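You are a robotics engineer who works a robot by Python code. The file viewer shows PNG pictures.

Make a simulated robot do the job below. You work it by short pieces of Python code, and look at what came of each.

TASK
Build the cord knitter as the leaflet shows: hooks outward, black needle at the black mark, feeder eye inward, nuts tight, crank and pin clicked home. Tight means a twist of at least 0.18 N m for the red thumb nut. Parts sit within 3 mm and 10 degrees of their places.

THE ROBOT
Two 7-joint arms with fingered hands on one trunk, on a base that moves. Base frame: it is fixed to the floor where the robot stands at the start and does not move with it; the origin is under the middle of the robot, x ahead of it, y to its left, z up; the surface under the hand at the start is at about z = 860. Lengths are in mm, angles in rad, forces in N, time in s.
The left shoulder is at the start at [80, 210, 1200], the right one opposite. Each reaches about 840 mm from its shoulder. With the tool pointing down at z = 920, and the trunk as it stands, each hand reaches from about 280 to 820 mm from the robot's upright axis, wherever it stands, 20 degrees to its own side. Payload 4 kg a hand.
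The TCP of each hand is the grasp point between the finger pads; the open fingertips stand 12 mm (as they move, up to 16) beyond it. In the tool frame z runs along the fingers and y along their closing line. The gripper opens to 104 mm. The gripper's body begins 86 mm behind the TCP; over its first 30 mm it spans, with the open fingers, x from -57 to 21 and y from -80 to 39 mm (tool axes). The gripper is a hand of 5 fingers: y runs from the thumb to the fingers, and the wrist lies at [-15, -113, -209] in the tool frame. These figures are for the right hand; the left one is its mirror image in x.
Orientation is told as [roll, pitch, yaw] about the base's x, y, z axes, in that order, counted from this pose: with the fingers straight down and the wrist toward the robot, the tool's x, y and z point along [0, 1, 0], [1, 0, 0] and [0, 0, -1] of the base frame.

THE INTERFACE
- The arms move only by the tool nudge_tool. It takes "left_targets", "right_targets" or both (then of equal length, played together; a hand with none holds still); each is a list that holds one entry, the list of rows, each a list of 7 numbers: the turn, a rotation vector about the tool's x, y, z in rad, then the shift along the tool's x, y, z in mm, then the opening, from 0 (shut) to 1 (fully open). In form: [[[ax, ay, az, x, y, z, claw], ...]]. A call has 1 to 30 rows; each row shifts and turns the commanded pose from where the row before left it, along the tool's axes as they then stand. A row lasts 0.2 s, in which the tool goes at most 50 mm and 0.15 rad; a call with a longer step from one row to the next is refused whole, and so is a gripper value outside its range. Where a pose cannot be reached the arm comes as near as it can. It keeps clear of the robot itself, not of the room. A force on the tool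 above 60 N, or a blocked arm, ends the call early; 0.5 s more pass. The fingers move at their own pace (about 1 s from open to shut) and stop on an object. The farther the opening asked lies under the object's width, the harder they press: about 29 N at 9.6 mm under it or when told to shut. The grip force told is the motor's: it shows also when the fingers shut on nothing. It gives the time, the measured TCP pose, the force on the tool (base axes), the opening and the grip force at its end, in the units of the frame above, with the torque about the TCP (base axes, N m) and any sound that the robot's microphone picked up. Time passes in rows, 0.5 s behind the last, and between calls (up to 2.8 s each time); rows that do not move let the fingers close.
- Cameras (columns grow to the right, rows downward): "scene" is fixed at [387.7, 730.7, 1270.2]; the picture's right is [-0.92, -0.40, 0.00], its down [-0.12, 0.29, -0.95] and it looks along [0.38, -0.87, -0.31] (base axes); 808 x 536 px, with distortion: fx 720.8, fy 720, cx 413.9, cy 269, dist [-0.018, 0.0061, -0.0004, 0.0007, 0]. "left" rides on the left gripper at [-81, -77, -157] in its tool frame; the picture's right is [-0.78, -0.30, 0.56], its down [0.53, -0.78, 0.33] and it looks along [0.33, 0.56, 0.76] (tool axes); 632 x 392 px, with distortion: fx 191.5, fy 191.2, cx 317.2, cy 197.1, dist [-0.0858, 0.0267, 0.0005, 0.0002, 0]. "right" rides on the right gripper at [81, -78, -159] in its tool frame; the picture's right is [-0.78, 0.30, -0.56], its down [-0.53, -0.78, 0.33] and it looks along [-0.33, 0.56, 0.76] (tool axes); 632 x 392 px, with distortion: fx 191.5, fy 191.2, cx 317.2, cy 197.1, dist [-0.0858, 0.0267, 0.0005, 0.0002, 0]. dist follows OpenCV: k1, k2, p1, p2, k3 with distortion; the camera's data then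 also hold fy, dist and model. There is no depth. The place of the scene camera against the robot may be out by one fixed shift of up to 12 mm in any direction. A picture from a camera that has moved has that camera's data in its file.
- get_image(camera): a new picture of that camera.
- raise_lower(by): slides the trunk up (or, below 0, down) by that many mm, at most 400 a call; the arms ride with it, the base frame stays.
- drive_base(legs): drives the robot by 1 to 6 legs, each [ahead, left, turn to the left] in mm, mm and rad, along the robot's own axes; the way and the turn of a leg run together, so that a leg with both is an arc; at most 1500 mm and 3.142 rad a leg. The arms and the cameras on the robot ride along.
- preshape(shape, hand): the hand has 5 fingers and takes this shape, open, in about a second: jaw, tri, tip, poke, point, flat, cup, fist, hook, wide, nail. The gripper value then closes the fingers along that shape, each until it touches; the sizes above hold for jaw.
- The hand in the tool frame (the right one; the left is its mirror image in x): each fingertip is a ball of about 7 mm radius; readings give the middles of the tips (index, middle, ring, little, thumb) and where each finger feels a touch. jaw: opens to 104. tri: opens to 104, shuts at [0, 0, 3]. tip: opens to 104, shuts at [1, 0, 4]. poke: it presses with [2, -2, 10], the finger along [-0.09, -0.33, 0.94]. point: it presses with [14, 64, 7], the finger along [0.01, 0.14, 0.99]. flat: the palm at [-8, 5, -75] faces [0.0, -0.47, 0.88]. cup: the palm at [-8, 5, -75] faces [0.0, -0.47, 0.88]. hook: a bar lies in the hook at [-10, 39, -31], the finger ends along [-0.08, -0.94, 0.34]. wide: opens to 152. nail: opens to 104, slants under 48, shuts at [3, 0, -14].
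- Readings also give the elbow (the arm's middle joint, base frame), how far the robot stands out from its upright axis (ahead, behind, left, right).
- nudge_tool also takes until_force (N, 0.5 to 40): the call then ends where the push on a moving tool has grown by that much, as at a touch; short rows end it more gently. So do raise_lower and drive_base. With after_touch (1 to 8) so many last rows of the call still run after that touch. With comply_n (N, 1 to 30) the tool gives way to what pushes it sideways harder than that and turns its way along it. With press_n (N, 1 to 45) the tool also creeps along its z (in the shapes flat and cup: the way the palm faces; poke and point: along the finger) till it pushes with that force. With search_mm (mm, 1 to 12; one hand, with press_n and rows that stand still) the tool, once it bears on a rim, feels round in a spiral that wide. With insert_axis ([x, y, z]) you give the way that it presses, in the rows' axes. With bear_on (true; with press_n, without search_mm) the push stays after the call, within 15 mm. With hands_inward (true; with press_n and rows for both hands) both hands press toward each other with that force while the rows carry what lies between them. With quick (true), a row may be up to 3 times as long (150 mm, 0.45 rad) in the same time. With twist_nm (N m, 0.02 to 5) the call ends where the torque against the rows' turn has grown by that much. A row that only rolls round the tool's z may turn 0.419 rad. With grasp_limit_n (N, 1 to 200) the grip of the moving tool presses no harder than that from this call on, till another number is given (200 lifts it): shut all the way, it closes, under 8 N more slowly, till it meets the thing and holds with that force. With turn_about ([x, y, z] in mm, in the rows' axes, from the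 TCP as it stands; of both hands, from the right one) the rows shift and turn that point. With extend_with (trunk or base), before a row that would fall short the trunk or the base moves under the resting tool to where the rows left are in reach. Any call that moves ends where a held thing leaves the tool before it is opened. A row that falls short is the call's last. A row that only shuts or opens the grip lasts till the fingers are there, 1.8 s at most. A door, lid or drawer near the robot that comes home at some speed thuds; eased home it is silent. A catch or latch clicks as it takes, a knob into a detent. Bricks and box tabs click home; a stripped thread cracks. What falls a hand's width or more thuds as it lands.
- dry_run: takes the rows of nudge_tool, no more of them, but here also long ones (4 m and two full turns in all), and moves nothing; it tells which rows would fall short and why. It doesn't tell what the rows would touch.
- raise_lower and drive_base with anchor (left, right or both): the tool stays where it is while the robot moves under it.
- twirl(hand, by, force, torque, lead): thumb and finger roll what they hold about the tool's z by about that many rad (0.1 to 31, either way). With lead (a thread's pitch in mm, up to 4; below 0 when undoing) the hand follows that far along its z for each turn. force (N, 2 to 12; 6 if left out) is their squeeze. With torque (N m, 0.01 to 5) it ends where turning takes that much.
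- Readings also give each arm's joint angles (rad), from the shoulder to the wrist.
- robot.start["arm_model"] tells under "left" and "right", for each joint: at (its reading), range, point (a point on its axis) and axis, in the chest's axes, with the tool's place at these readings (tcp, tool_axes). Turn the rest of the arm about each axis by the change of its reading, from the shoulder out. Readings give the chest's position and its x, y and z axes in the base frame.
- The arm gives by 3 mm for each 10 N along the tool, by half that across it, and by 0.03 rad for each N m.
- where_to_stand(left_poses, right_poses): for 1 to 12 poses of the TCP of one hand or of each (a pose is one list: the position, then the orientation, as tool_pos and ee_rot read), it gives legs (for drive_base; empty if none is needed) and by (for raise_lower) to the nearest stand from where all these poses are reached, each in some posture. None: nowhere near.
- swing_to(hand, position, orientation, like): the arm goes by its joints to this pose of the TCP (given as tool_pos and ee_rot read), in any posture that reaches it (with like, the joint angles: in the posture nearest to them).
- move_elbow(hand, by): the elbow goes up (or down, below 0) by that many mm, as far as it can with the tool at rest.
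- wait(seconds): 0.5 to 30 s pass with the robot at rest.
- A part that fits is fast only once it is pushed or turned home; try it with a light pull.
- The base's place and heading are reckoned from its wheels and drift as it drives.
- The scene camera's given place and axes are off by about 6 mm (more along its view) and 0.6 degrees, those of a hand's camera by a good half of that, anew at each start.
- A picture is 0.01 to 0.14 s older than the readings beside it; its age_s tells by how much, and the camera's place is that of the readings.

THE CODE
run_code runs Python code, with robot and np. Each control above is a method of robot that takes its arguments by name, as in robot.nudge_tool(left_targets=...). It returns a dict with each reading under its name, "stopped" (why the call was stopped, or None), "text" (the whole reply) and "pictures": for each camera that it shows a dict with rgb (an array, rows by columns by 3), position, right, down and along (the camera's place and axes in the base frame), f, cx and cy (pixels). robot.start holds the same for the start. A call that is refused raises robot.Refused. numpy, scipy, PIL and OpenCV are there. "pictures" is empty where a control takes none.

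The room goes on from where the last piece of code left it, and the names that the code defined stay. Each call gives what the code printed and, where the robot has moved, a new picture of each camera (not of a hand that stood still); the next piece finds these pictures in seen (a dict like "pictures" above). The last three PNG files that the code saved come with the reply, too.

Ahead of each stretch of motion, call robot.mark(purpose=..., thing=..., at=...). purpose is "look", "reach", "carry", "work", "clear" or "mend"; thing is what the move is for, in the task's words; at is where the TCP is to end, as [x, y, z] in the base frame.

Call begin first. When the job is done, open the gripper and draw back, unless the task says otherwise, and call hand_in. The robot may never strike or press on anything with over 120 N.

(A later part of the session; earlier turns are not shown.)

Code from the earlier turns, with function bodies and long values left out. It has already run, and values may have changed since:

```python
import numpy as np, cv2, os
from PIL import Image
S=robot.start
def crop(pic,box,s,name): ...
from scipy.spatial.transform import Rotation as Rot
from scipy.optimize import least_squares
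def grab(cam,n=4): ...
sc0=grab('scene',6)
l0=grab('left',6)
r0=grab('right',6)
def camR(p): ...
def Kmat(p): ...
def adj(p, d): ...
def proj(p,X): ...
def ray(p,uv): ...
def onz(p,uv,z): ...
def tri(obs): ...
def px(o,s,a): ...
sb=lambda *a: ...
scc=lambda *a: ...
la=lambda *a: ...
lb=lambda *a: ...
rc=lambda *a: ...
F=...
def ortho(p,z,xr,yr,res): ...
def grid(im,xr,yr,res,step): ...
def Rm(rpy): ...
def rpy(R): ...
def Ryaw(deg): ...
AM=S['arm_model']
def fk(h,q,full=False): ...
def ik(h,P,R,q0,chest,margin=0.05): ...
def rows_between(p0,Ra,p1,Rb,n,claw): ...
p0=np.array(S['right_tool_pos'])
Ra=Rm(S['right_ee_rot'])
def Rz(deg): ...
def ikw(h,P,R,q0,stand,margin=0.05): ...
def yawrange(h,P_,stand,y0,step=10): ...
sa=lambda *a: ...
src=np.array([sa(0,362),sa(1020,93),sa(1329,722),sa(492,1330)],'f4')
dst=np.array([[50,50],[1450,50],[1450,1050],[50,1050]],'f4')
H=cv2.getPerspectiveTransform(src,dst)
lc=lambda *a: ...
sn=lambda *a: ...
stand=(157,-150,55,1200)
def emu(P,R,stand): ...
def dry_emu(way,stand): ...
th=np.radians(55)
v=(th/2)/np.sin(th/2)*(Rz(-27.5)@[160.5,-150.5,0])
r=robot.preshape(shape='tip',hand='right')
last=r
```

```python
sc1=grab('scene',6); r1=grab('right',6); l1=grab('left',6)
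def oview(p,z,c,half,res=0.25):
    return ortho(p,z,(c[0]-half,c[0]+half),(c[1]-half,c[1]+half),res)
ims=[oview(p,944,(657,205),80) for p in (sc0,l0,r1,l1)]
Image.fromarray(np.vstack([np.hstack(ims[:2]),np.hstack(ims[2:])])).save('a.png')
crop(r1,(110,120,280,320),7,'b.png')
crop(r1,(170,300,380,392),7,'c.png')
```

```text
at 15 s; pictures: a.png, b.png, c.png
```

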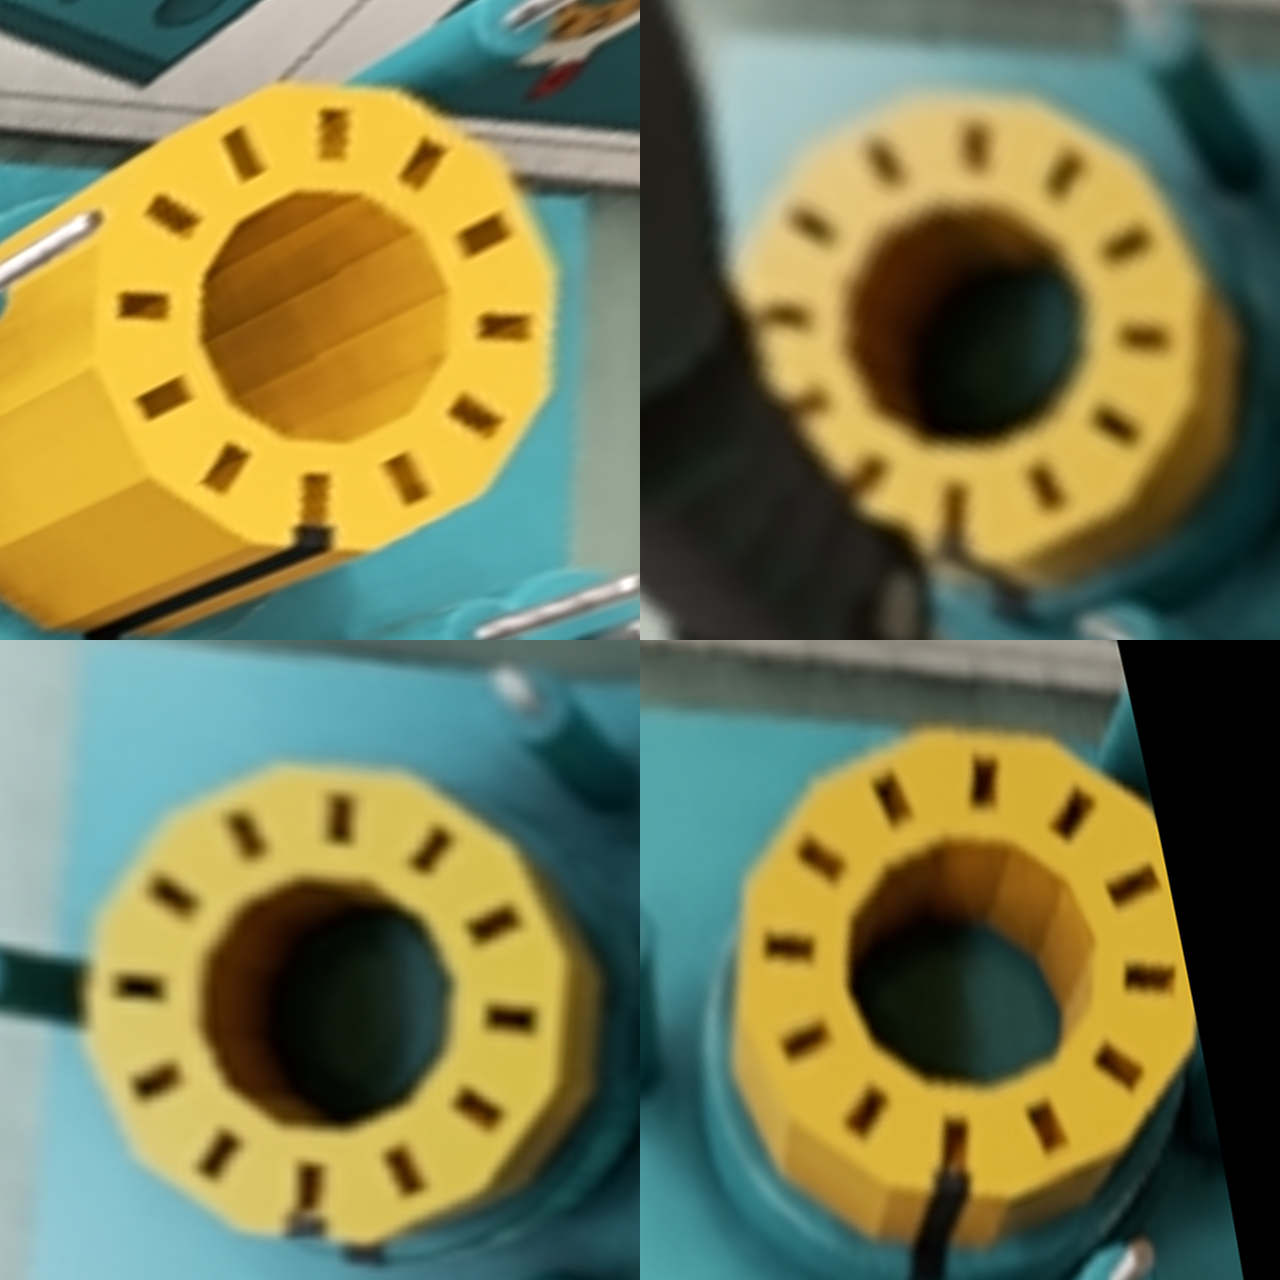

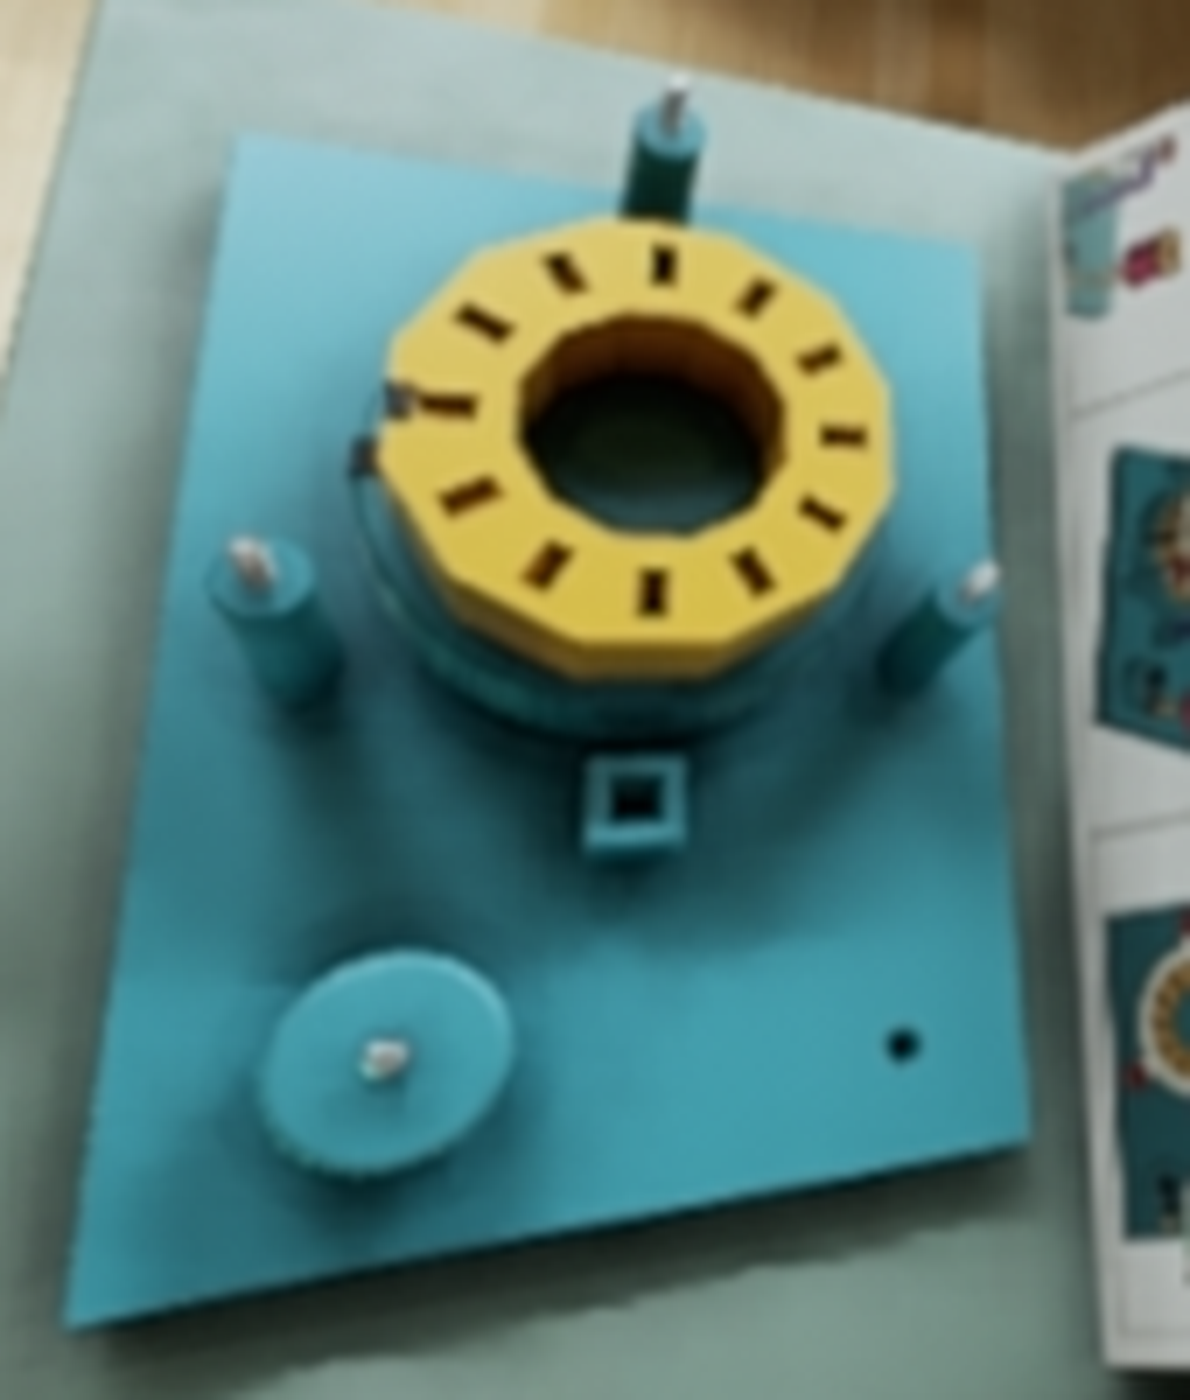

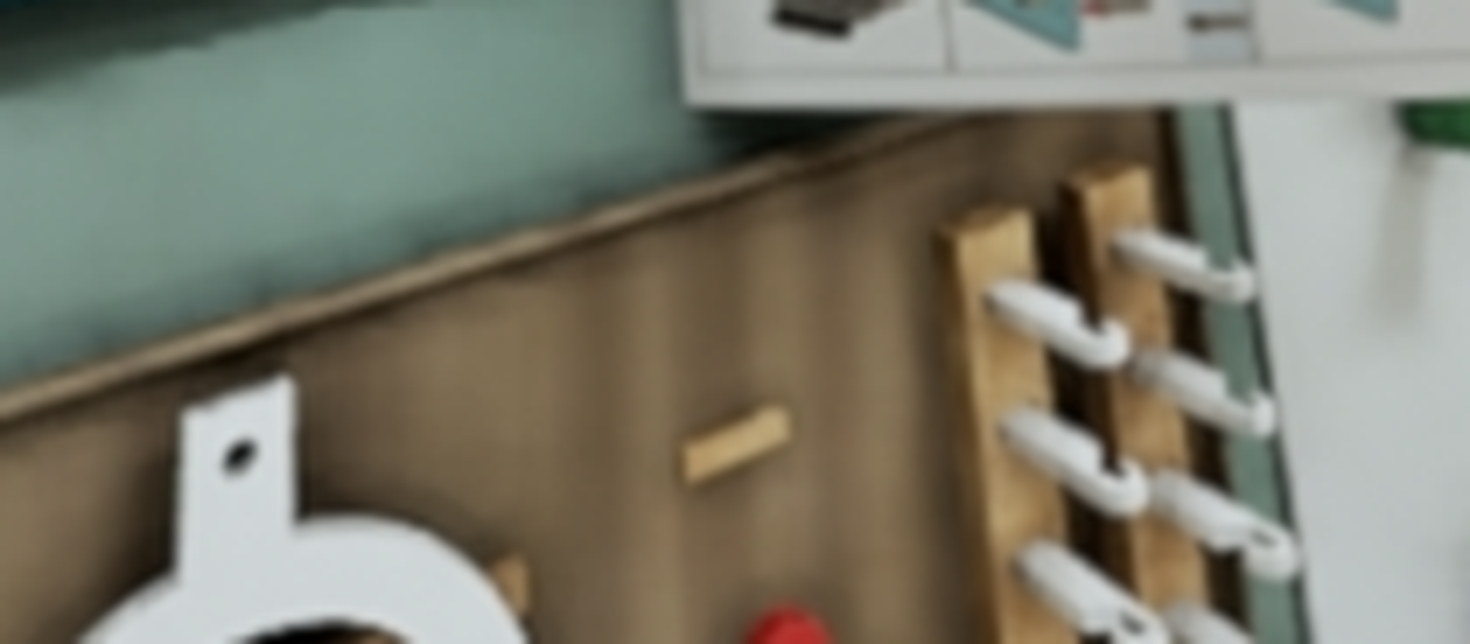

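```python
def blob(p,X,rad,res=0.25,ch=None,sign=-1,frac=0.5,it=3):
    # centroid of a dark (or bright) blob lying in the horizontal plane through X; returns pixel
    X=np.array(X,float)
    for _ in range(it):
        h=rad+res/2; n=int(round(rad/res)); g=np.arange(-n,n+1)*res
        gx,gy=np.meshgrid(g,g,indexing='ij'); W=np.c_[X[0]+gx.ravel(),X[1]+gy.ravel(),np.full(gx.size,X[2])]
        uv=proj(p,W); src=p['rgb'].astype('f4'); src=src[...,:2].mean(2) if ch is None else src[...,ch]
        v=cv2.remap(np.ascontiguousarray(src),uv[:,0].reshape(gx.shape).astype('f4'),uv[:,1].reshape(gx.shape).astype('f4'),cv2.INTER_CUBIC)*sign
        m=np.hypot(gx,gy)<=rad; bg=np.median(v[m&(np.hypot(gx,gy)>0.8*rad)]); pk=v[m].max()
        w=np.clip((v-bg)/(pk-bg)-0.15,0,frac)*m
        X[:2]+=[(w*gx).sum()/w.sum(),(w*gy).sum()/w.sum()]
    return proj(p,X)[0]
V={}   # name -> (pic, cam, epoch)
V['sc0']=(sc0,'scene',0); V['l0']=(l0,'left',0); V['r0']=(r0,'right',0); V['r1']=(r1,'right',1); V['l1']=(l1,'left',1)
OB={}  # (view,landmark)->(uv,sigma)
for k,v in F.items():
    if k.startswith('slot'): continue
    for c,uv in v.items(): OB[({'s':'sc0','l':'l0','r':'r0'}[c],k)]=(uv,0.35 if k[:4] in('ring','nut1','nut2','nut3','spoo') else 0.7)
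def slotpos(c,i): 
    a=np.radians(c[3]-30*i); return np.array([c[0]+c[4]*np.cos(a),c[1]+c[4]*np.sin(a),c[2]])
def o2w(ox,oy,a,b): return (657+80-(b-oy)*0.25,205+80-(a-ox)*0.25)
for vn,(ox,oy,a,b),ang,skip in [('sc0',(0,0,323,316),176.5,[0]),('l0',(640,0,965,326),176.5,[0,1,2,3]),('r1',(0,640,326,1003),175,[0]),('l1',(640,640,970,962),175,[0,8,9])]:
    c=[*o2w(ox,oy,a,b),944,ang,45.5]
    for i in range(12):
        if i in skip: continue
        OB[(vn,'slot%d'%i)]=(blob(V[vn][0],slotpos(c,i),8.5),0.2)
rb=lambda *a:px((110,120),7,a); rcc=lambda *a:px((170,300),7,a)
OB[('r1','shaft')]=(rb(384,1058),0.5); OB[('r1','stud2')]=(rb(245,550),0.7); OB[('r1','c1')]=(rb(1029,1139),0.5); OB[('r1','c2')]=(rb(66,1332),0.5)
OB[('r1','pinhole')]=(rb(901,1044),0.3); OB[('l0','pinhole')]=(la(728,292),0.3); OB[('r0','pinhole')]=(px((90,0),9,(469,788)),0.3)
OB[('r1','socket')]=(rb(635,798),0.4); OB[('l0','socket')]=(la(592,571),0.4)
OB[('r1','ringA')]=(rcc(239,455),0.3)
OB[('r1','c3')]=(rb(236,131),0.5); OB[('l0','c3')]=(la(200,1136),0.5); OB[('sc0','c3')]=(scc(990,880),50)
OB[('r1','stud1')]=(rb(677,85),0.7); OB[('sc0','stud1')]=(scc(465,401),0.7)
OB[('r1','stud3')]=(rb(987,572),0.7); OB[('sc0','stud3')]=(scc(506,87),0.7)
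OB[('sc0','lfTR')]=(sa(1000,18),0.5); OB[('l0','lfTR')]=(lc(972,55),0.5); OB[('r1','lfTR')]=(px((0,0),1,(401,313)),50)
OB[('sc0','lfBR')]=(sa(1351,730),0.5); OB[('l0','lfBR')]=(lc(1388,852),0.5); OB[('r0','lfBR')]=(px((90,0),9,(1012,1005)),0.5); OB[('r1','lfBR')]=(rcc(690,104),0.5)
CAL=dict(scene=np.zeros(6),left=np.zeros(6),right=np.zeros(6),ep={0:np.zeros(3)},cyl=np.array([657,205,944,176,45.5]),L={})
EPOCH=1
def cam(p,name,ep=None,cal=None):
    cal=cal or CAL; ep=EPOCH if ep is None else ep
    q=adj(p,cal[name])
    if name!='scene' and ep!=1:
        e=cal['ep'][ep]; Q=Rot.from_rotvec([0,0,e[2]]).as_matrix()
        q['position']=Q@q['position']+[e[0],e[1],0]
        for k in('right','down','along'): q[k]=Q@q[k]
    return q
EXTRA=[]
def bundle(verbose=True):
    names=sorted({k[1] for k in OB if not k[1].startswith('slot')})
    for n in names:
        if n not in CAL['L']:
            CAL['L'][n]=tri([(cam(*V[v]),o[0]) for (v,m),o in OB.items() if m==n and o[1]<10])[0]
    eps=sorted(CAL['ep']); vs=[v for v in V if V[v][1]!='scene']
    x0=np.r_[CAL['scene'],CAL['left'],CAL['right'],CAL['cyl'],np.concatenate([CAL['ep'][e] for e in eps]),np.concatenate([CAL['L'][n] for n in names]),np.zeros(6*len(vs))]
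    def un(x):
        c=dict(scene=x[:6],left=x[6:12],right=x[12:18],cyl=x[18:23]); k=23
        c['ep']={e:x[k+3*i:k+3*i+3] for i,e in enumerate(eps)}; k+=3*len(eps)
        c['L']={n:x[k+3*i:k+3*i+3] for i,n in enumerate(names)}; k+=3*len(names)
        c['dv']={v:x[k+6*i:k+6*i+6] for i,v in enumerate(vs)}; return c
    byv={v:[(m,o) for (w,m),o in OB.items() if w==v] for v in V}
    def f(x,det=False):
        c=un(x); out=[]; D={}
        for v,l in byv.items():
            if not l: continue
            q=cam(*V[v],cal=c)
            if v in c['dv']: q=adj(q,c['dv'][v])
            X=[slotpos(c['cyl'],int(m[4:])) if m.startswith('slot') else c['L'][m] for m,o in l]
            e=proj(q,X)-np.array([o[0] for m,o in l]); out.append((e/np.array([o[1] for m,o in l])[:,None]).ravel())
            if det: D[v]={m:ee.round(2) for (m,o),ee in zip(l,e) if o[1]<10}
        out+=[c['scene']/([0.01]*3+[10]*3),c['left']/([0.005]*3+[2.5]*3),c['right']/([0.005]*3+[2.5]*3)]
        out+=[c['ep'][e]/[15,15,0.03] for e in eps]+[c['dv'][v]/([0.001]*3+[0.3]*3) for v in vs]
        out+=[np.atleast_1d(g(c)) for g in EXTRA]
        return D if det else np.concatenate(out)
    s=least_squares(f,x0,loss='soft_l1',x_scale='jac'); CAL.update(un(s.x))
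    sd=np.sqrt(np.diag(np.linalg.pinv(s.jac.T@s.jac))); sdc=un(sd)
    if verbose:
        for k in('scene','left','right'): print(k,np.degrees(CAL[k][:3]),CAL[k][3:],'sd',np.degrees(sdc[k][:3]),sdc[k][3:])
        print('cyl',CAL['cyl'],sdc['cyl'],'ep',{e:(v[:2],np.degrees(v[2]).round(2)) for e,v in CAL['ep'].items()},'cost',s.cost,len(s.fun))
        D=f(s.x,True)
        for v,d in D.items(): print(v,'rms %.2f'%np.sqrt(np.mean([e**2 for e in d.values()])),{m:e for m,e in d.items() if np.abs(e).max()>0.6}, CAL['dv'][v][3:] if v in CAL['dv'] else '')
    return sdc
sd=bundle()
for n,v in CAL['L'].items(): print(n,v,sd['L'][n])
crop(sc1,(290,40,440,190),8,'a.png')
```

```text
scene [0.36 1.67 0.42] [-9.52  1.3   7.41] sd [0.11 0.27 0.14] [4.86 6.03 7.65]
left [-0.18  0.04  0.18] [-1.44  2.29 -4.47] sd [0.21 0.16 0.23] [2.76 2.7  4.69]
right [-0.07 -0.03 -0.33] [ 0.13 -0.47  7.9 ] sd [0.19 0.21 0.24] [2.28 2.36 4.99]
cyl [649.95 199.7  948.86 175.31  44.93] [3.83 3.1  7.41 0.27 0.61] ep {0: (array([-3.97,  8.28]), np.float64(-1.14))} cost 26.37693115605883 241
sc0 rms 0.17 {'lfBR': array([-0.63, -0.29])} 
l0 rms 0.19 {} [-0.02 -0.11 -0.07]
r0 rms 0.29 {'pintop': array([0.8 , 0.31]), 'handle': array([0.8 , 0.51])} [-0.08  0.01 -0.04]
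r1 rms 0.15 {} [ 0.08 -0.02  0.08]
l1 rms 0.09 {} [-0.    0.15  0.03]
c1 [738.68   2.89 878.52] [4.94 3.31 8.4 ]
c2 [530.71  18.47 878.18] [3.28 3.08 8.34]
c3 [554.28 318.49 876.54] [ 3.39  5.58 10.49]
handle [ 752.63 -295.19  902.19] [5.71 6.48 8.28]
lfBR [755.12 -68.3  862.87] [5.23 3.82 8.6 ]
lfTR [ 900.5   -83.04 1121.07] [6.93 4.33 5.65]
nut1 [ 752.24 -214.19  877.81] [5.39 5.25 8.41]
nut2 [ 784.77 -343.65  877.57] [6.05 6.87 8.48]
nut3 [ 747.78 -386.77  877.35] [5.79 7.41 8.51]
pinhole [706.65  37.4  878.85] [4.66 3.   8.64]
pintop [ 835.06 -395.31  946.08] [6.94 7.82 7.8 ]
ringA [ 631.7  -101.11  878.66] [4.01 4.   8.34]
ringB [ 541.35 -223.69  879.03] [3.78 5.28 8.36]
ringC [ 692.63 -240.12  878.89] [4.86 5.5  8.39]
shaft [588.25  59.84 918.01] [3.48 2.87 7.84]
socket [642.27 112.4  907.91] [3.92 2.95 9.21]
spool [ 498.81 -374.4   913.18] [4.12 7.18 8.02]
stud1 [657.04 287.05 969.75] [3.96 3.93 7.21]
stud2 [570.74 162.11 969.15] [3.3  2.99 7.2 ]
stud3 [721.53 149.96 969.54] [4.58 3.1  7.22]
at 15 s; pictures: a.png
```

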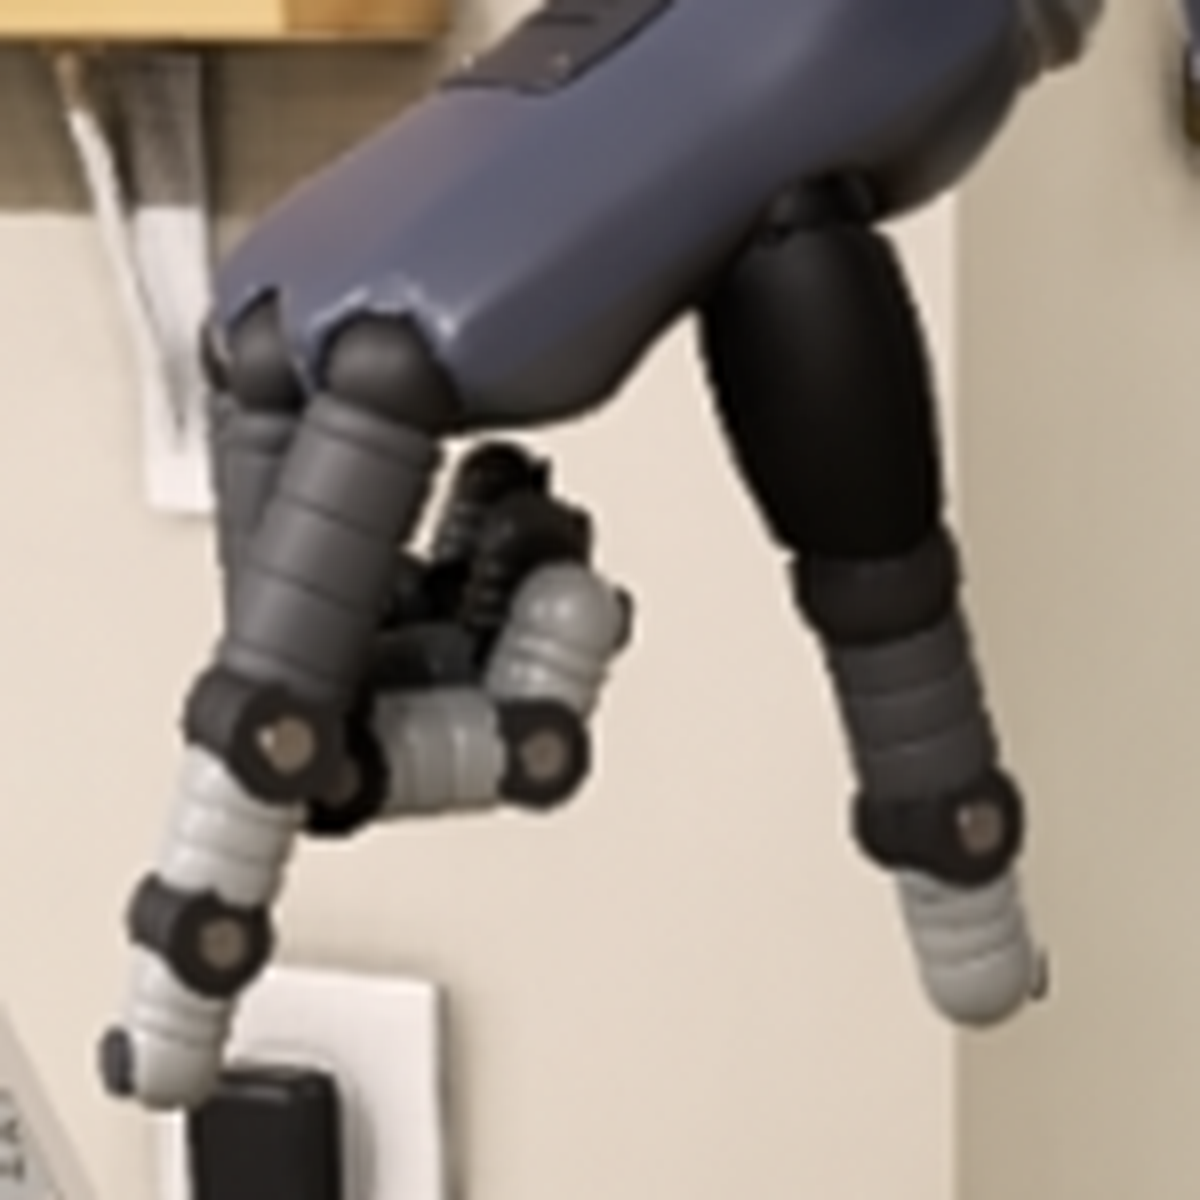

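```python
def cam(p,name,ep=None,cal=None):
    cal=cal or CAL; ep=EPOCH if ep is None else ep
    if name=='scene': ep=0
    q=adj(p,cal[name])
    if ep!=1:
        e=cal['ep'][ep]; Q=Rot.from_rotvec([0,0,e[2]]).as_matrix()
        q['position']=Q@q['position']+[e[0],e[1],0]
        for k in('right','down','along'): q[k]=Q@q[k]
    return q
def pose(r,h='right'): return np.array(r[h+'_tool_pos'],float),Rm(r[h+'_ee_rot'])
def tips(r,h='right'):
    p,R=pose(r,h); return p+np.array(r[h+'_fingertips'])@R.T
class Z:
    # zoomed crop with overlays
    def __init__(s,p,c,half,sc,gain=1.0):
        s.p=p; hw,hh=(half,half) if np.isscalar(half) else half
        c=proj(p,c)[0] if len(c)==3 else np.array(c,float)
        s.o=np.array([int(round(c[0]-hw)),int(round(c[1]-hh))]); s.sc=sc
        im=Image.fromarray(p['rgb']).crop((s.o[0],s.o[1],s.o[0]+2*hw,s.o[1]+2*hh)).resize((2*hw*sc,2*hh*sc),Image.BICUBIC)
        s.im=np.array(im)
        if gain!=1: s.im=(255*(s.im/255.)**(1/gain)).astype(np.uint8)
    def t(s,uv): return (np.array(uv)+0.5-s.o)*s.sc-0.5
    def inv(s,a,b): return s.o+(np.array([a,b])+0.5)/s.sc-0.5
    def line(s,X,col=(0,255,0),closed=False,w=1):
        cv2.polylines(s.im,[(s.t(proj(s.p,X))*16).round().astype(np.int32)],closed,col,w,cv2.LINE_AA,4); return s
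    def dot(s,X,col=(0,255,0),r=2):
        for u in s.t(proj(s.p,X)): cv2.circle(s.im,tuple((u*16).round().astype(int)),r*16,col,-1,cv2.LINE_AA,4)
        return s
    def ball(s,X,r,col=(0,255,0)):
        d=X-s.p['position']; d/=np.linalg.norm(d); a=np.cross(d,[0.1,0.2,1]); a/=np.linalg.norm(a); b=np.cross(d,a)
        t=np.linspace(0,2*np.pi,40)[:,None]; return s.line(X+r*(np.cos(t)*a+np.sin(t)*b),col).dot(X,col)
    def circ(s,X,r,col=(0,255,0),R=np.eye(3)):
        t=np.linspace(0,2*np.pi,60)[:,None]; return s.line(np.array(X)+r*(np.cos(t)*R[:,0]+np.sin(t)*R[:,1]),col)
def sheet(zs,name,n=None):
    ims=[z.im if isinstance(z,Z) else z for z in zs]; n=n or len(ims)
    H=max(i.shape[0] for i in ims); W=max(i.shape[1] for i in ims); rows=(len(ims)+n-1)//n
    out=np.zeros((rows*H,n*W,3),np.uint8)
    for k,i in enumerate(ims): out[(k//n)*H:(k//n)*H+i.shape[0],(k%n)*W:(k%n)*W+i.shape[1]]=i
    Image.fromarray(out).save(name)
CAL['scene']=np.zeros(6); CAL['left']=np.zeros(6); CAL['right']=np.zeros(6)
st1=last
ZZ=[]
def e0(X): 
    e=CAL['ep'][0]; return X@Rot.from_rotvec([0,0,e[2]]).as_matrix().T+[e[0],e[1],0]
for p,X in [(cam(sc1,'scene'),tips(st1)[0]),(cam(sc1,'scene'),tips(st1)[4]),(cam(r1,'right'),tips(st1)[0]),(cam(r1,'right'),tips(st1)[4]),
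            (cam(sc0,'scene'),e0(tips(S,'left')[0])),(cam(sc0,'scene'),e0(tips(S,'left')[4])),(cam(sc0,'scene'),e0(tips(S)[0])),(cam(l1,'left'),tips(st1,'left')[4])]:
    ZZ.append(Z(p,X,20,10).ball(X,7))
sheet(ZZ,'a.png',4)
```

```text
at 15 s; pictures: a.png
```

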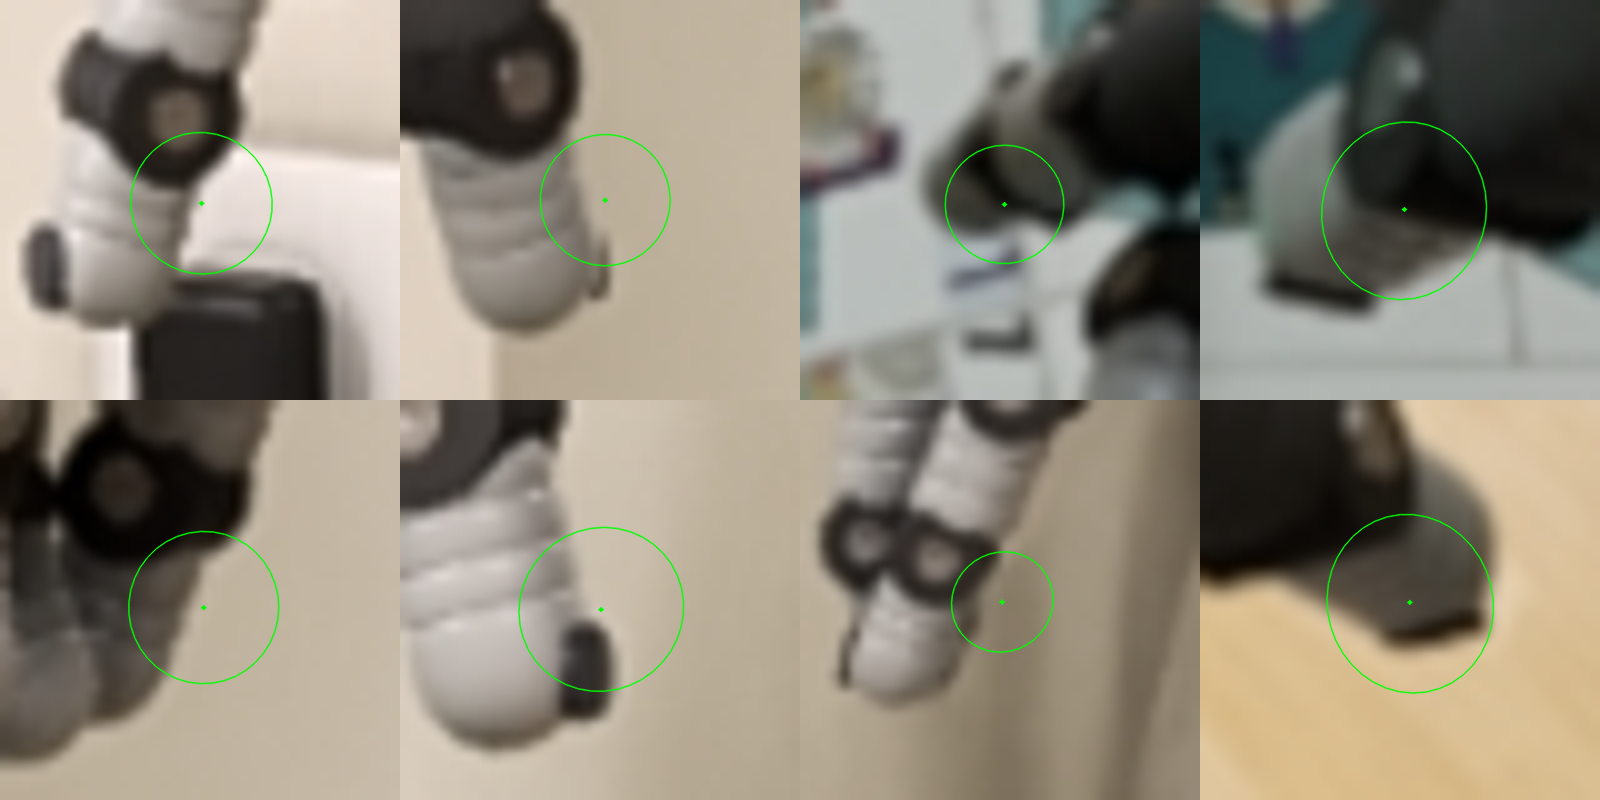

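```python
KP=[] # known points: (pic,cam,epoch of point,X,uv,sigma)
KP+=[(sc1,'scene',1,tips(st1)[0],ZZ[0].inv(110,265),0.6),(sc1,'scene',1,tips(st1)[4],ZZ[1].inv(125,266),0.6),
     (r1,'right',1,tips(st1)[0],ZZ[2].inv(178,183),1.0),(r1,'right',1,tips(st1)[4],ZZ[3].inv(145,200),2),
     (sc0,'scene',0,tips(S,'left')[4],ZZ[5].inv(97,265),0.7),(sc0,'scene',0,tips(S)[0],ZZ[6].inv(97,253),0.7),
     (l1,'left',1,tips(st1,'left')[4],ZZ[7].inv(215,160),2)]
def toep(X,ep,c):
    if ep==1: return X
    e=c['ep'][ep]; return X@Rot.from_rotvec([0,0,e[2]]).as_matrix().T+[e[0],e[1],0]
def kpres(c): return np.concatenate([(proj(cam(p,n,ep,c),toep(X,ep,c))[0]-uv)/s for p,n,ep,X,uv,s in KP])
EXTRA[:]=[kpres,lambda c:(c['cyl'][4]-45)/0.2]
import inspect
_ls=least_squares
def least_squares_b(f,x0,**k): 
    k.update(loss='huber',f_scale=3.0); return _ls(f,x0,**k)
least_squares=least_squares_b
OB[('sc0','blacktop')]=(sn(697,225),0.6); OB[('l0','blacktop')]=(lb(553,240),0.8); OB[('r0','blacktop')]=(rc(1003,383),0.6)
OB[('sc0','F5top')]=(sn(1035,275),0.6); OB[('l0','F5top')]=(lb(660,285),0.8); OB[('r0','F5top')]=(rc(962,438),0.8)
sd=bundle(); print(kpres(CAL))
least_squares=_ls
for n,v in CAL['L'].items(): print(n,v,sd['L'][n])
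```

```text
scene [ 0.  0. -0.] [ 0. -0.  0.] sd [0.39 0.39 0.57] [8.03 7.96 9.96]
left [-0.  0.  0.] [ 0.  0. -0.] sd [0.25 0.26 0.23] [1.49 1.66 2.08]
right [-0.  0. -0.] [0. 0. 0.] sd [0.25 0.25 0.26] [1.23 1.28 2.  ]
cyl [649.95 199.7  948.86 175.31  44.93] [6.48 2.21 4.62 0.5  0.2 ] ep {0: (array([-3.97,  8.28]), np.float64(-1.14))} cost 4873.621894557759 268
sc0 rms 5.53 {'ringA': array([ 6.68, -1.83]), 'ringB': array([ 6.93, -2.63]), 'ringC': array([ 7.31, -2.85]), 'nut1': array([ 7.38, -2.92]), 'nut2': array([ 7.45, -2.96]), 'nut3': array([ 7.13, -3.11]), 'spool': array([ 7.37, -2.67]), 'pintop': array([ 7.99, -3.08]), 'handle': array([ 7.56, -3.27]), 'shaft': array([ 7.06, -2.7 ]), 'stud2': array([ 7.14, -2.38]), 'c1': array([ 7.88, -3.03]), 'c2': array([ 6.99, -2.69]), 'slot1': array([ 7.63, -2.76]), 'slot2': array([ 7.52, -2.92]), 'slot3': array([ 7.97, -3.07]), 'slot4': array([ 8.16, -3.03]), 'slot5': array([ 7.74, -2.98]), 'slot6': array([ 8.51, -2.82]), 'slot7': array([ 7.93, -2.8 ]), 'slot8': array([ 7.57, -2.95]), 'slot9': array([ 7.49, -2.79]), 'slot10': array([ 7.47, -2.79]), 'slot11': array([ 7.29, -2.67]), 'stud1': array([ 8.42, -2.93]), 'stud3': array([ 8.06, -2.7 ]), 'lfTR': array([ 8.32, -2.06]), 'lfBR': array([ 6.89, -3.4 ]), 'blacktop': array([ 1.49, -0.01]), 'F5top': array([ 1.54, -0.19])} 
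l0 rms 1.65 {'ringA': array([0.41, 2.35]), 'ringB': array([4.32, 2.39]), 'ringC': array([1.9 , 1.19]), 'nut1': array([1.4 , 0.95]), 'nut2': array([2.  , 0.49]), 'nut3': array([3.32, 0.61]), 'pintop': array([ 2.37, -0.15]), 'handle': array([1.49, 1.25]), 'shaft': array([0.63, 2.51]), 'stud2': array([0.14, 2.37]), 'c1': array([0.31, 1.38]), 'c2': array([1.09, 2.24]), 'slot4': array([-0.39,  1.79]), 'slot5': array([-0.52,  1.88]), 'slot6': array([-0.46,  1.65]), 'slot7': array([-0.3 ,  1.85]), 'slot8': array([-0.32,  1.89]), 'slot9': array([-0.23,  1.88]), 'slot10': array([-0.25,  2.17]), 'slot11': array([-0.34,  2.31]), 'pinhole': array([0.34, 1.77]), 'socket': array([-0.08,  2.08]), 'c3': array([-1.07,  2.46]), 'lfBR': array([0.76, 1.27]), 'blacktop': array([-2.34,  0.33]), 'F5top': array([-2.78,  1.13])} [-0.  0. -0.]
r0 rms 1.37 {'ringA': array([1.37, 1.31]), 'ringB': array([1.84, 0.26]), 'ringC': array([0.69, 0.83]), 'nut1': array([0.37, 1.18]), 'nut2': array([-0.24,  0.65]), 'spool': array([ 1.11, -1.01]), 'pintop': array([0.16, 0.97]), 'handle': array([0.91, 1.38]), 'c1': array([1.89, 2.72]), 'pinhole': array([2.49, 3.15]), 'lfBR': array([1.01, 2.66])} [0. 0. 0.]
r1 rms 2.51 {'slot1': array([3.15, 1.42]), 'slot2': array([2.83, 1.6 ]), 'slot3': array([2.41, 1.53]), 'slot4': array([2.01, 1.29]), 'slot5': array([1.95, 1.09]), 'slot6': array([2.06, 0.91]), 'slot7': array([2.04, 0.59]), 'slot8': array([2.46, 0.44]), 'slot9': array([2.84, 0.32]), 'slot10': array([3.19, 0.53]), 'slot11': array([3.53, 0.86]), 'shaft': array([ 4.51, -1.14]), 'stud2': array([5.01, 0.48]), 'c1': array([ 1.89, -1.37]), 'c2': array([ 6.42, -2.34]), 'pinhole': array([ 2.31, -0.87]), 'socket': array([ 2.94, -0.05]), 'ringA': array([ 4.  , -4.79]), 'c3': array([3.36, 2.48]), 'stud1': array([2.53, 1.9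 ]), 'stud3': array([1.66, 0.24]), 'lfBR': array([ 1.11, -1.89])} [0. 0. 0.]
l1 rms 3.12 {'slot1': array([2.3 , 2.77]), 'slot2': array([2.32, 2.53]), 'slot3': array([2.12, 2.45]), 'slot4': array([2.4 , 2.28]), 'slot5': array([3.  , 2.29]), 'slot6': array([3.89, 2.27]), 'slot7': array([4.75, 2.4 ]), 'slot10': array([5.19, 3.37]), 'slot11': array([4.01, 3.49])} [ 0.  0. -0.]
[ 15.19 -10.36  13.29 -11.05   2.6    2.1    2.95   0.45  14.81  -7.99  14.96  -7.35  -0.28   2.09]
F5top [ 829.67 -334.62  933.95] [6.06 6.55 6.41]
blacktop [ 879.7  -340.62  933.28] [6.27 6.89 6.45]
c1 [738.68   2.89 878.52] [4.63 2.38 9.86]
c2 [530.71  18.47 878.18] [1.81 2.7  0.08]
c3 [554.28 318.49 876.54] [43.8  22.52 32.67]
handle [ 752.63 -295.19  902.19] [4.82 5.67 6.59]
lfBR [755.12 -68.3  862.87] [4.11 3.67 8.85]
lfTR [ 900.5   -83.04 1121.07] [471.36 127.9  259.  ]
nut1 [ 752.24 -214.19  877.81] [1.52 5.83 5.66]
nut2 [ 784.77 -343.65  877.57] [7.82 6.49 8.44]
nut3 [ 747.78 -386.77  877.35] [7.11 6.99 8.04]
pinhole [706.65  37.4  878.85] [5.44 2.28 3.96]
pintop [ 835.06 -395.31  946.08] [9.72 8.2  7.78]
ringA [632.   -99.47 877.9 ] [1.69 2.25 0.13]
ringB [ 541.35 -223.69  879.03] [3.48 2.07 1.11]
ringC [ 692.63 -240.12  878.89] [3.09 4.65 2.02]
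shaft [588.25  59.84 918.01] [7.75 2.76 3.81]
socket [642.27 112.4  907.91] [6.64 2.34 3.  ]
spool [ 498.81 -374.4   913.18] [4.77 2.02 0.32]
stud1 [657.04 287.05 969.75] [0.29 1.78 1.25]
stud2 [570.74 162.11 969.15] [8.32 2.18 1.76]
stud3 [721.53 149.96 969.54] [1.81 1.81 0.76]
at 15 s; pictures: none, as the robot has not moved
```

```python
def least_squares(f,x0,*a,**k):
    if k.get('loss')=='soft_l1' and k.get('x_scale')=='jac': k.pop('loss')
    return _ls(f,x0,*a,**k)
sd=bundle(); print(kpres(CAL))
for n,v in CAL['L'].items(): print(n,v,sd['L'][n])
```

```text
scene [0.39 0.71 0.17] [ 1.33 -1.73  5.02] sd [0.08 0.1  0.09] [1.52 1.16 2.82]
left [-0.08  0.2   0.26] [-1.39  0.69 -8.34] sd [0.14 0.12 0.1 ] [1.12 1.04 0.93]
right [-0.15  0.14 -0.21] [2.99 1.49 4.32] sd [0.14 0.17 0.11] [0.98 0.91 0.86]
cyl [651.39 196.31 952.66 175.13  44.95] [0.7  0.77 0.77 0.13 0.13] ep {0: (array([-1.5 ,  8.72]), np.float64(-1.16))} cost 35.7076606930688 268
sc0 rms 0.17 {} 
l0 rms 0.21 {} [-0.03 -0.09 -0.16]
r0 rms 0.25 {'pintop': array([0.7 , 0.28]), 'handle': array([0.7 , 0.46])} [-0.1   0.02 -0.05]
r1 rms 0.15 {'lfBR': array([-0.62, -0.04])} [ 0.14 -0.05  0.12]
l1 rms 0.10 {} [0.03 0.14 0.02]
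[ 0.11  0.01 -0.55 -1.14 -0.2   0.21  0.43  0.53  0.23  0.37  0.44  0.43 -0.23 -0.83]
F5top [ 817.69 -335.53  944.96] [1.75 2.57 1.66]
blacktop [ 866.32 -340.63  944.82] [1.83 2.56 1.64]
c1 [739.58  -0.78 882.4 ] [1.01 1.33 1.41]
c2 [531.67  15.56 881.92] [0.83 1.15 1.36]
c3 [556.26 315.21 880.22] [1.26 3.77 5.85]
handle [ 752.35 -298.47  906.41] [1.58 2.28 1.76]
lfBR [755.71 -71.97 866.96] [1.   1.45 1.37]
lfTR [ 900.34  -86.35 1125.31] [1.51 1.88 0.92]
nut1 [ 752.41 -217.74  881.83] [1.09 1.71 1.31]
nut2 [ 784.56 -347.31  881.63] [1.38 2.17 1.49]
nut3 [ 747.46 -390.4   881.38] [1.42 2.3  1.54]
pinhole [707.66  33.85 882.52] [1.01 1.06 1.92]
pintop [ 834.5  -398.82  950.32] [2.   2.84 1.84]
ringA [ 632.24 -104.32  882.54] [0.75 1.32 1.16]
ringB [ 541.53 -226.58  882.87] [1.   1.62 1.24]
ringC [ 692.74 -243.49  882.87] [1.07 1.71 1.31]
shaft [589.28  56.7  921.82] [0.78 1.07 1.21]
socket [643.48 109.04 911.79] [1.1  1.26 4.63]
spool [ 498.43 -377.07  917.  ] [1.36 2.18 1.36]
stud1 [658.74 283.66 973.55] [1.06 1.28 1.07]
stud2 [572.04 158.97 972.91] [0.83 1.05 0.99]
stud3 [722.81 146.34 973.43] [1.04 1.33 1.13]
at 15 s; pictures: none, as the robot has not moved
```

```python
from scipy.spatial.transform import Slerp
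from scipy.ndimage import gaussian_filter1d
CLAW={'right':1.0,'left':1.0}
LOG=[]
def plan(start,way,vmax=45,wmax=0.14,blend=0.6,ease=True,nmin=1):
    # start=(p,R,claw); way=list of (p,R,claw); returns list of poses, one per row
    W=[start]+[(np.array(p,float),R,c) for p,R,c in way]
    seg=[max(np.linalg.norm(b[0]-a[0])/vmax,Rot.from_matrix(a[1].T@b[1]).magnitude()/wmax,1e-3) for a,b in zip(W,W[1:])]
    s=np.r_[0,np.cumsum(seg)]; L=s[-1]; N=400; ss=np.linspace(0,L,N)
    P=np.c_[[np.interp(ss,s,[w[0][k] for w in W]) for k in range(3)]].T
    Q=Slerp(s,Rot.from_matrix([w[1] for w in W]))(np.clip(ss,0,L)); Cc=np.interp(ss,s,[w[2] for w in W])
    if len(way)>1 and blend>0:
        sg=blend/L*N/2; k=min(int(4*sg)+1,N-1)
        Pe=np.vstack([2*P[0]-P[k:0:-1],P,2*P[-1]-P[-2:-k-2:-1]]); P=gaussian_filter1d(Pe,sg,axis=0,truncate=3)[k:k+N]
        P[0]=W[0][0]; P[-1]=W[-1][0]
    if ease and L>1.2:
        n=max(int(np.ceil(L+1.1)),nmin); w=np.ones(n); w[0]=0.55; w[-1]=0.35
    else: n=max(int(np.ceil(L)),nmin); w=np.ones(n)
    u=np.cumsum(w)/w.sum()*(N-1); out=[]
    sl=Slerp(np.arange(N),Q)
    for x in u:
        x=min(x,N-1); out.append((np.array([np.interp(x,np.arange(N),P[:,k]) for k in range(3)]),sl(x).as_matrix(),float(np.interp(x,np.arange(N),Cc))))
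    return out
def torows(p,R,poses):
    rows=[]
    for p1,R1,c in poses:
        rows.append([float(v) for v in list(Rot.from_matrix(R.T@R1).as_rotvec())+list(R.T@(p1-p))+[np.clip(c,0,1)]]); p,R=p1,R1
    return rows
def brief(r,h='right'):
    p,R=pose(r,h)
    ex={k:v for k,v in r.items() if k not in S and k not in('pictures','text')}
    print('t',r['t'],'stop',r['stopped'],'pos',p,'rpy',np.degrees(r[h+'_ee_rot']),'F',r[h+'_contact_force'],'M',r[h+'_moment'],'w',r[h+'_gripper_width'],'g',r[h+'_grasp_force'],'elbow',r[h+'_elbow'],'q',r[h+'_joint angles'],'tips',r[h+'_fingertips'][0],r[h+'_fingertips'][4],ex)
def send(rows,h='right',quiet=False,**k):
    global last
    r=robot.nudge_tool(**{h+'_targets':[rows]},**k); last=r; CLAW[h]=rows[-1][6]; LOG.append(r)
    if not quiet: brief(r,h)
    return r
def go(way,h='right',dry=False,vmax=45,wmax=0.14,blend=0.6,ease=True,nmin=1,hold=0,frm=None,**k):
    p,R=frm if frm is not None else pose(last,h)
    rows=torows(p,R,plan((p,R,CLAW[h]),way,vmax,wmax,blend,ease,nmin))
    rows+=[[0,0,0,0,0,0,rows[-1][6]]]*hold
    if dry:
        t=robot.dry_run(**{h+'_targets':[rows[:30]]})['text'].split('\n')[0]; print(len(rows),'rows:',t); return t
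    while rows:
        r=send(rows[:30],h,**k); rows=rows[30:]
        if r['stopped']: break
    return r
robot.mark(purpose='reach',thing='black needle',at=[866,-341,938])
way=[([800,-200,1085],Ryaw(72),0.4),([866,-341,1030],Ryaw(85.2),0.2)]
if 'every row' in go(way,dry=True):
    r=go(way); print(r['text']); print(r['pictures'].keys())
```

```text
11 rows: every row is in reach
t 19.2 stop None pos [ 866.5 -341.2 1031.9] rpy [-0.29  0.11 85.26] F [-0.3, -0.2, 0.7] M [0.05, 0.02, 0.0] w 16.4 g 0.0 elbow [593.6, -410.3, 1130.2] q [1.621, 1.382, -0.733, 0.705, 1.454, -1.911, -1.466] tips [-0.8, 17.2, 4.5] [-0.1, -18.4, 2.6] {"right joints allow a turn about the tool's z of": [3.665, -0.349]}
t: 19.2
left_tool_pos: [421.7, 378.7, 1183.2]
left_ee_rot: [0.002, 0.003, 0.931]
left_contact_force: [0.1, -0.4, -0.8]
left_moment: [0.03, 0.01, -0.01]
left_gripper_width: 104.0
left_grasp_force: 0.0
left_shape: jaw
left_fingertips: [[-5.9, 58.0, 3.3], [11.5, 59.2, 4.0], [28.1, 60.1, 0.4], [43.1, 57.3, -19.0], [-0.5, -58.6, 1.7]]
left_joint angles: [0.251, 1.513, -0.702, 1.367, 0.705, -1.929, 0.63]
left_elbow: [140.9, 316.9, 1165.8]
right_tool_pos: [866.5, -341.2, 1031.9]
right_ee_rot: [-0.005, 0.002, 1.488]
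right_contact_force: [-0.3, -0.2, 0.7]
right_moment: [0.05, 0.02, 0.0]
right_gripper_width: 16.4
right_grasp_force: 0.0
right_shape: tip
right_fingertips: [[-0.8, 17.2, 4.5], [-9.1, -3.9, -47.0], [-24.5, -6.8, -54.6], [-35.8, -7.7, -62.3], [-0.1, -18.4, 2.6]]
right_joint angles: [1.621, 1.382, -0.733, 0.705, 1.454, -1.911, -1.466]
right_elbow: [593.6, -410.3, 1130.2]
right joints allow a turn about the tool's z of: [3.665, -0.349]
trunk travel left (down, up): [-575.0, 265.0]
robot x, y, heading: [157.5, -155.4, 0.933]
stands out: [659.0, 270.0, 369.0, 808.0]
chest position: [162.0, -149.9, 1200.8]
chest axes: [[0.5971, 0.8022, -0.0022], [-0.8022, 0.5971, 0.0015], [0.0026, 0.0009, 1.0]]
dict_keys([])
at 19 s; pictures: scene, right
```

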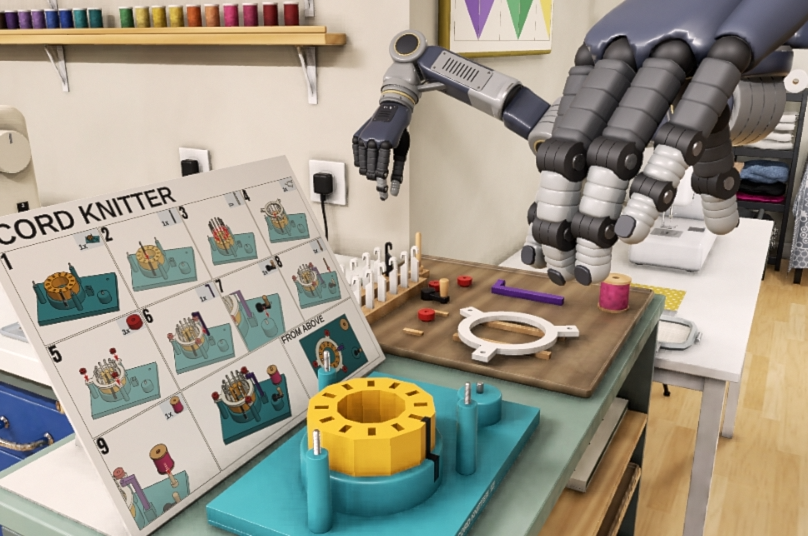

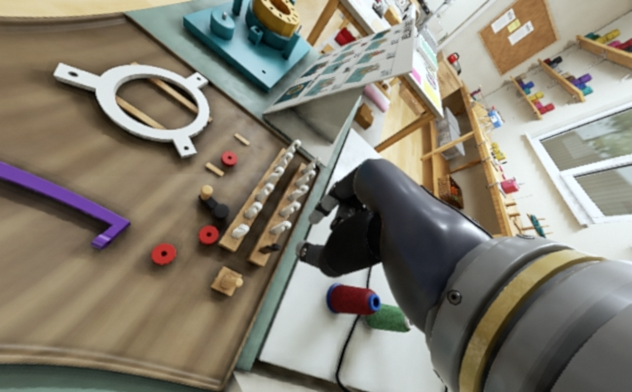

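```python
st2=last; r2=grab('right',4); sc2=grab('scene',4)
V['r2']=(r2,'right',1)
c2=cam(r2,'right')
names=['ringA','ringB','ringC','nut1','nut2','nut3','pintop','handle','c1','c2','pinhole','lfBR','lfTR','shaft','blacktop','F5top']
ZZ=[Z(c2,CAL['L'][n],14,12).dot(CAL['L'][n]) for n in names]
sheet(ZZ,'a.png',4)
z1=Z(c2,(275,215),(70,80),9); sheet([z1],'b.png')
ZT=[Z(cam(sc2,'scene'),tips(st2)[0],25,12).ball(tips(st2)[0],6.3).ball(tips(st2)[4],7),Z(c2,pose(st2)[0],(40,40),8,1.5).ball(tips(st2)[0],6.3).ball(tips(st2)[4],7)]
sheet(ZT,'c.png')
```

```text
at 19 s; pictures: a.png, b.png, c.png
```

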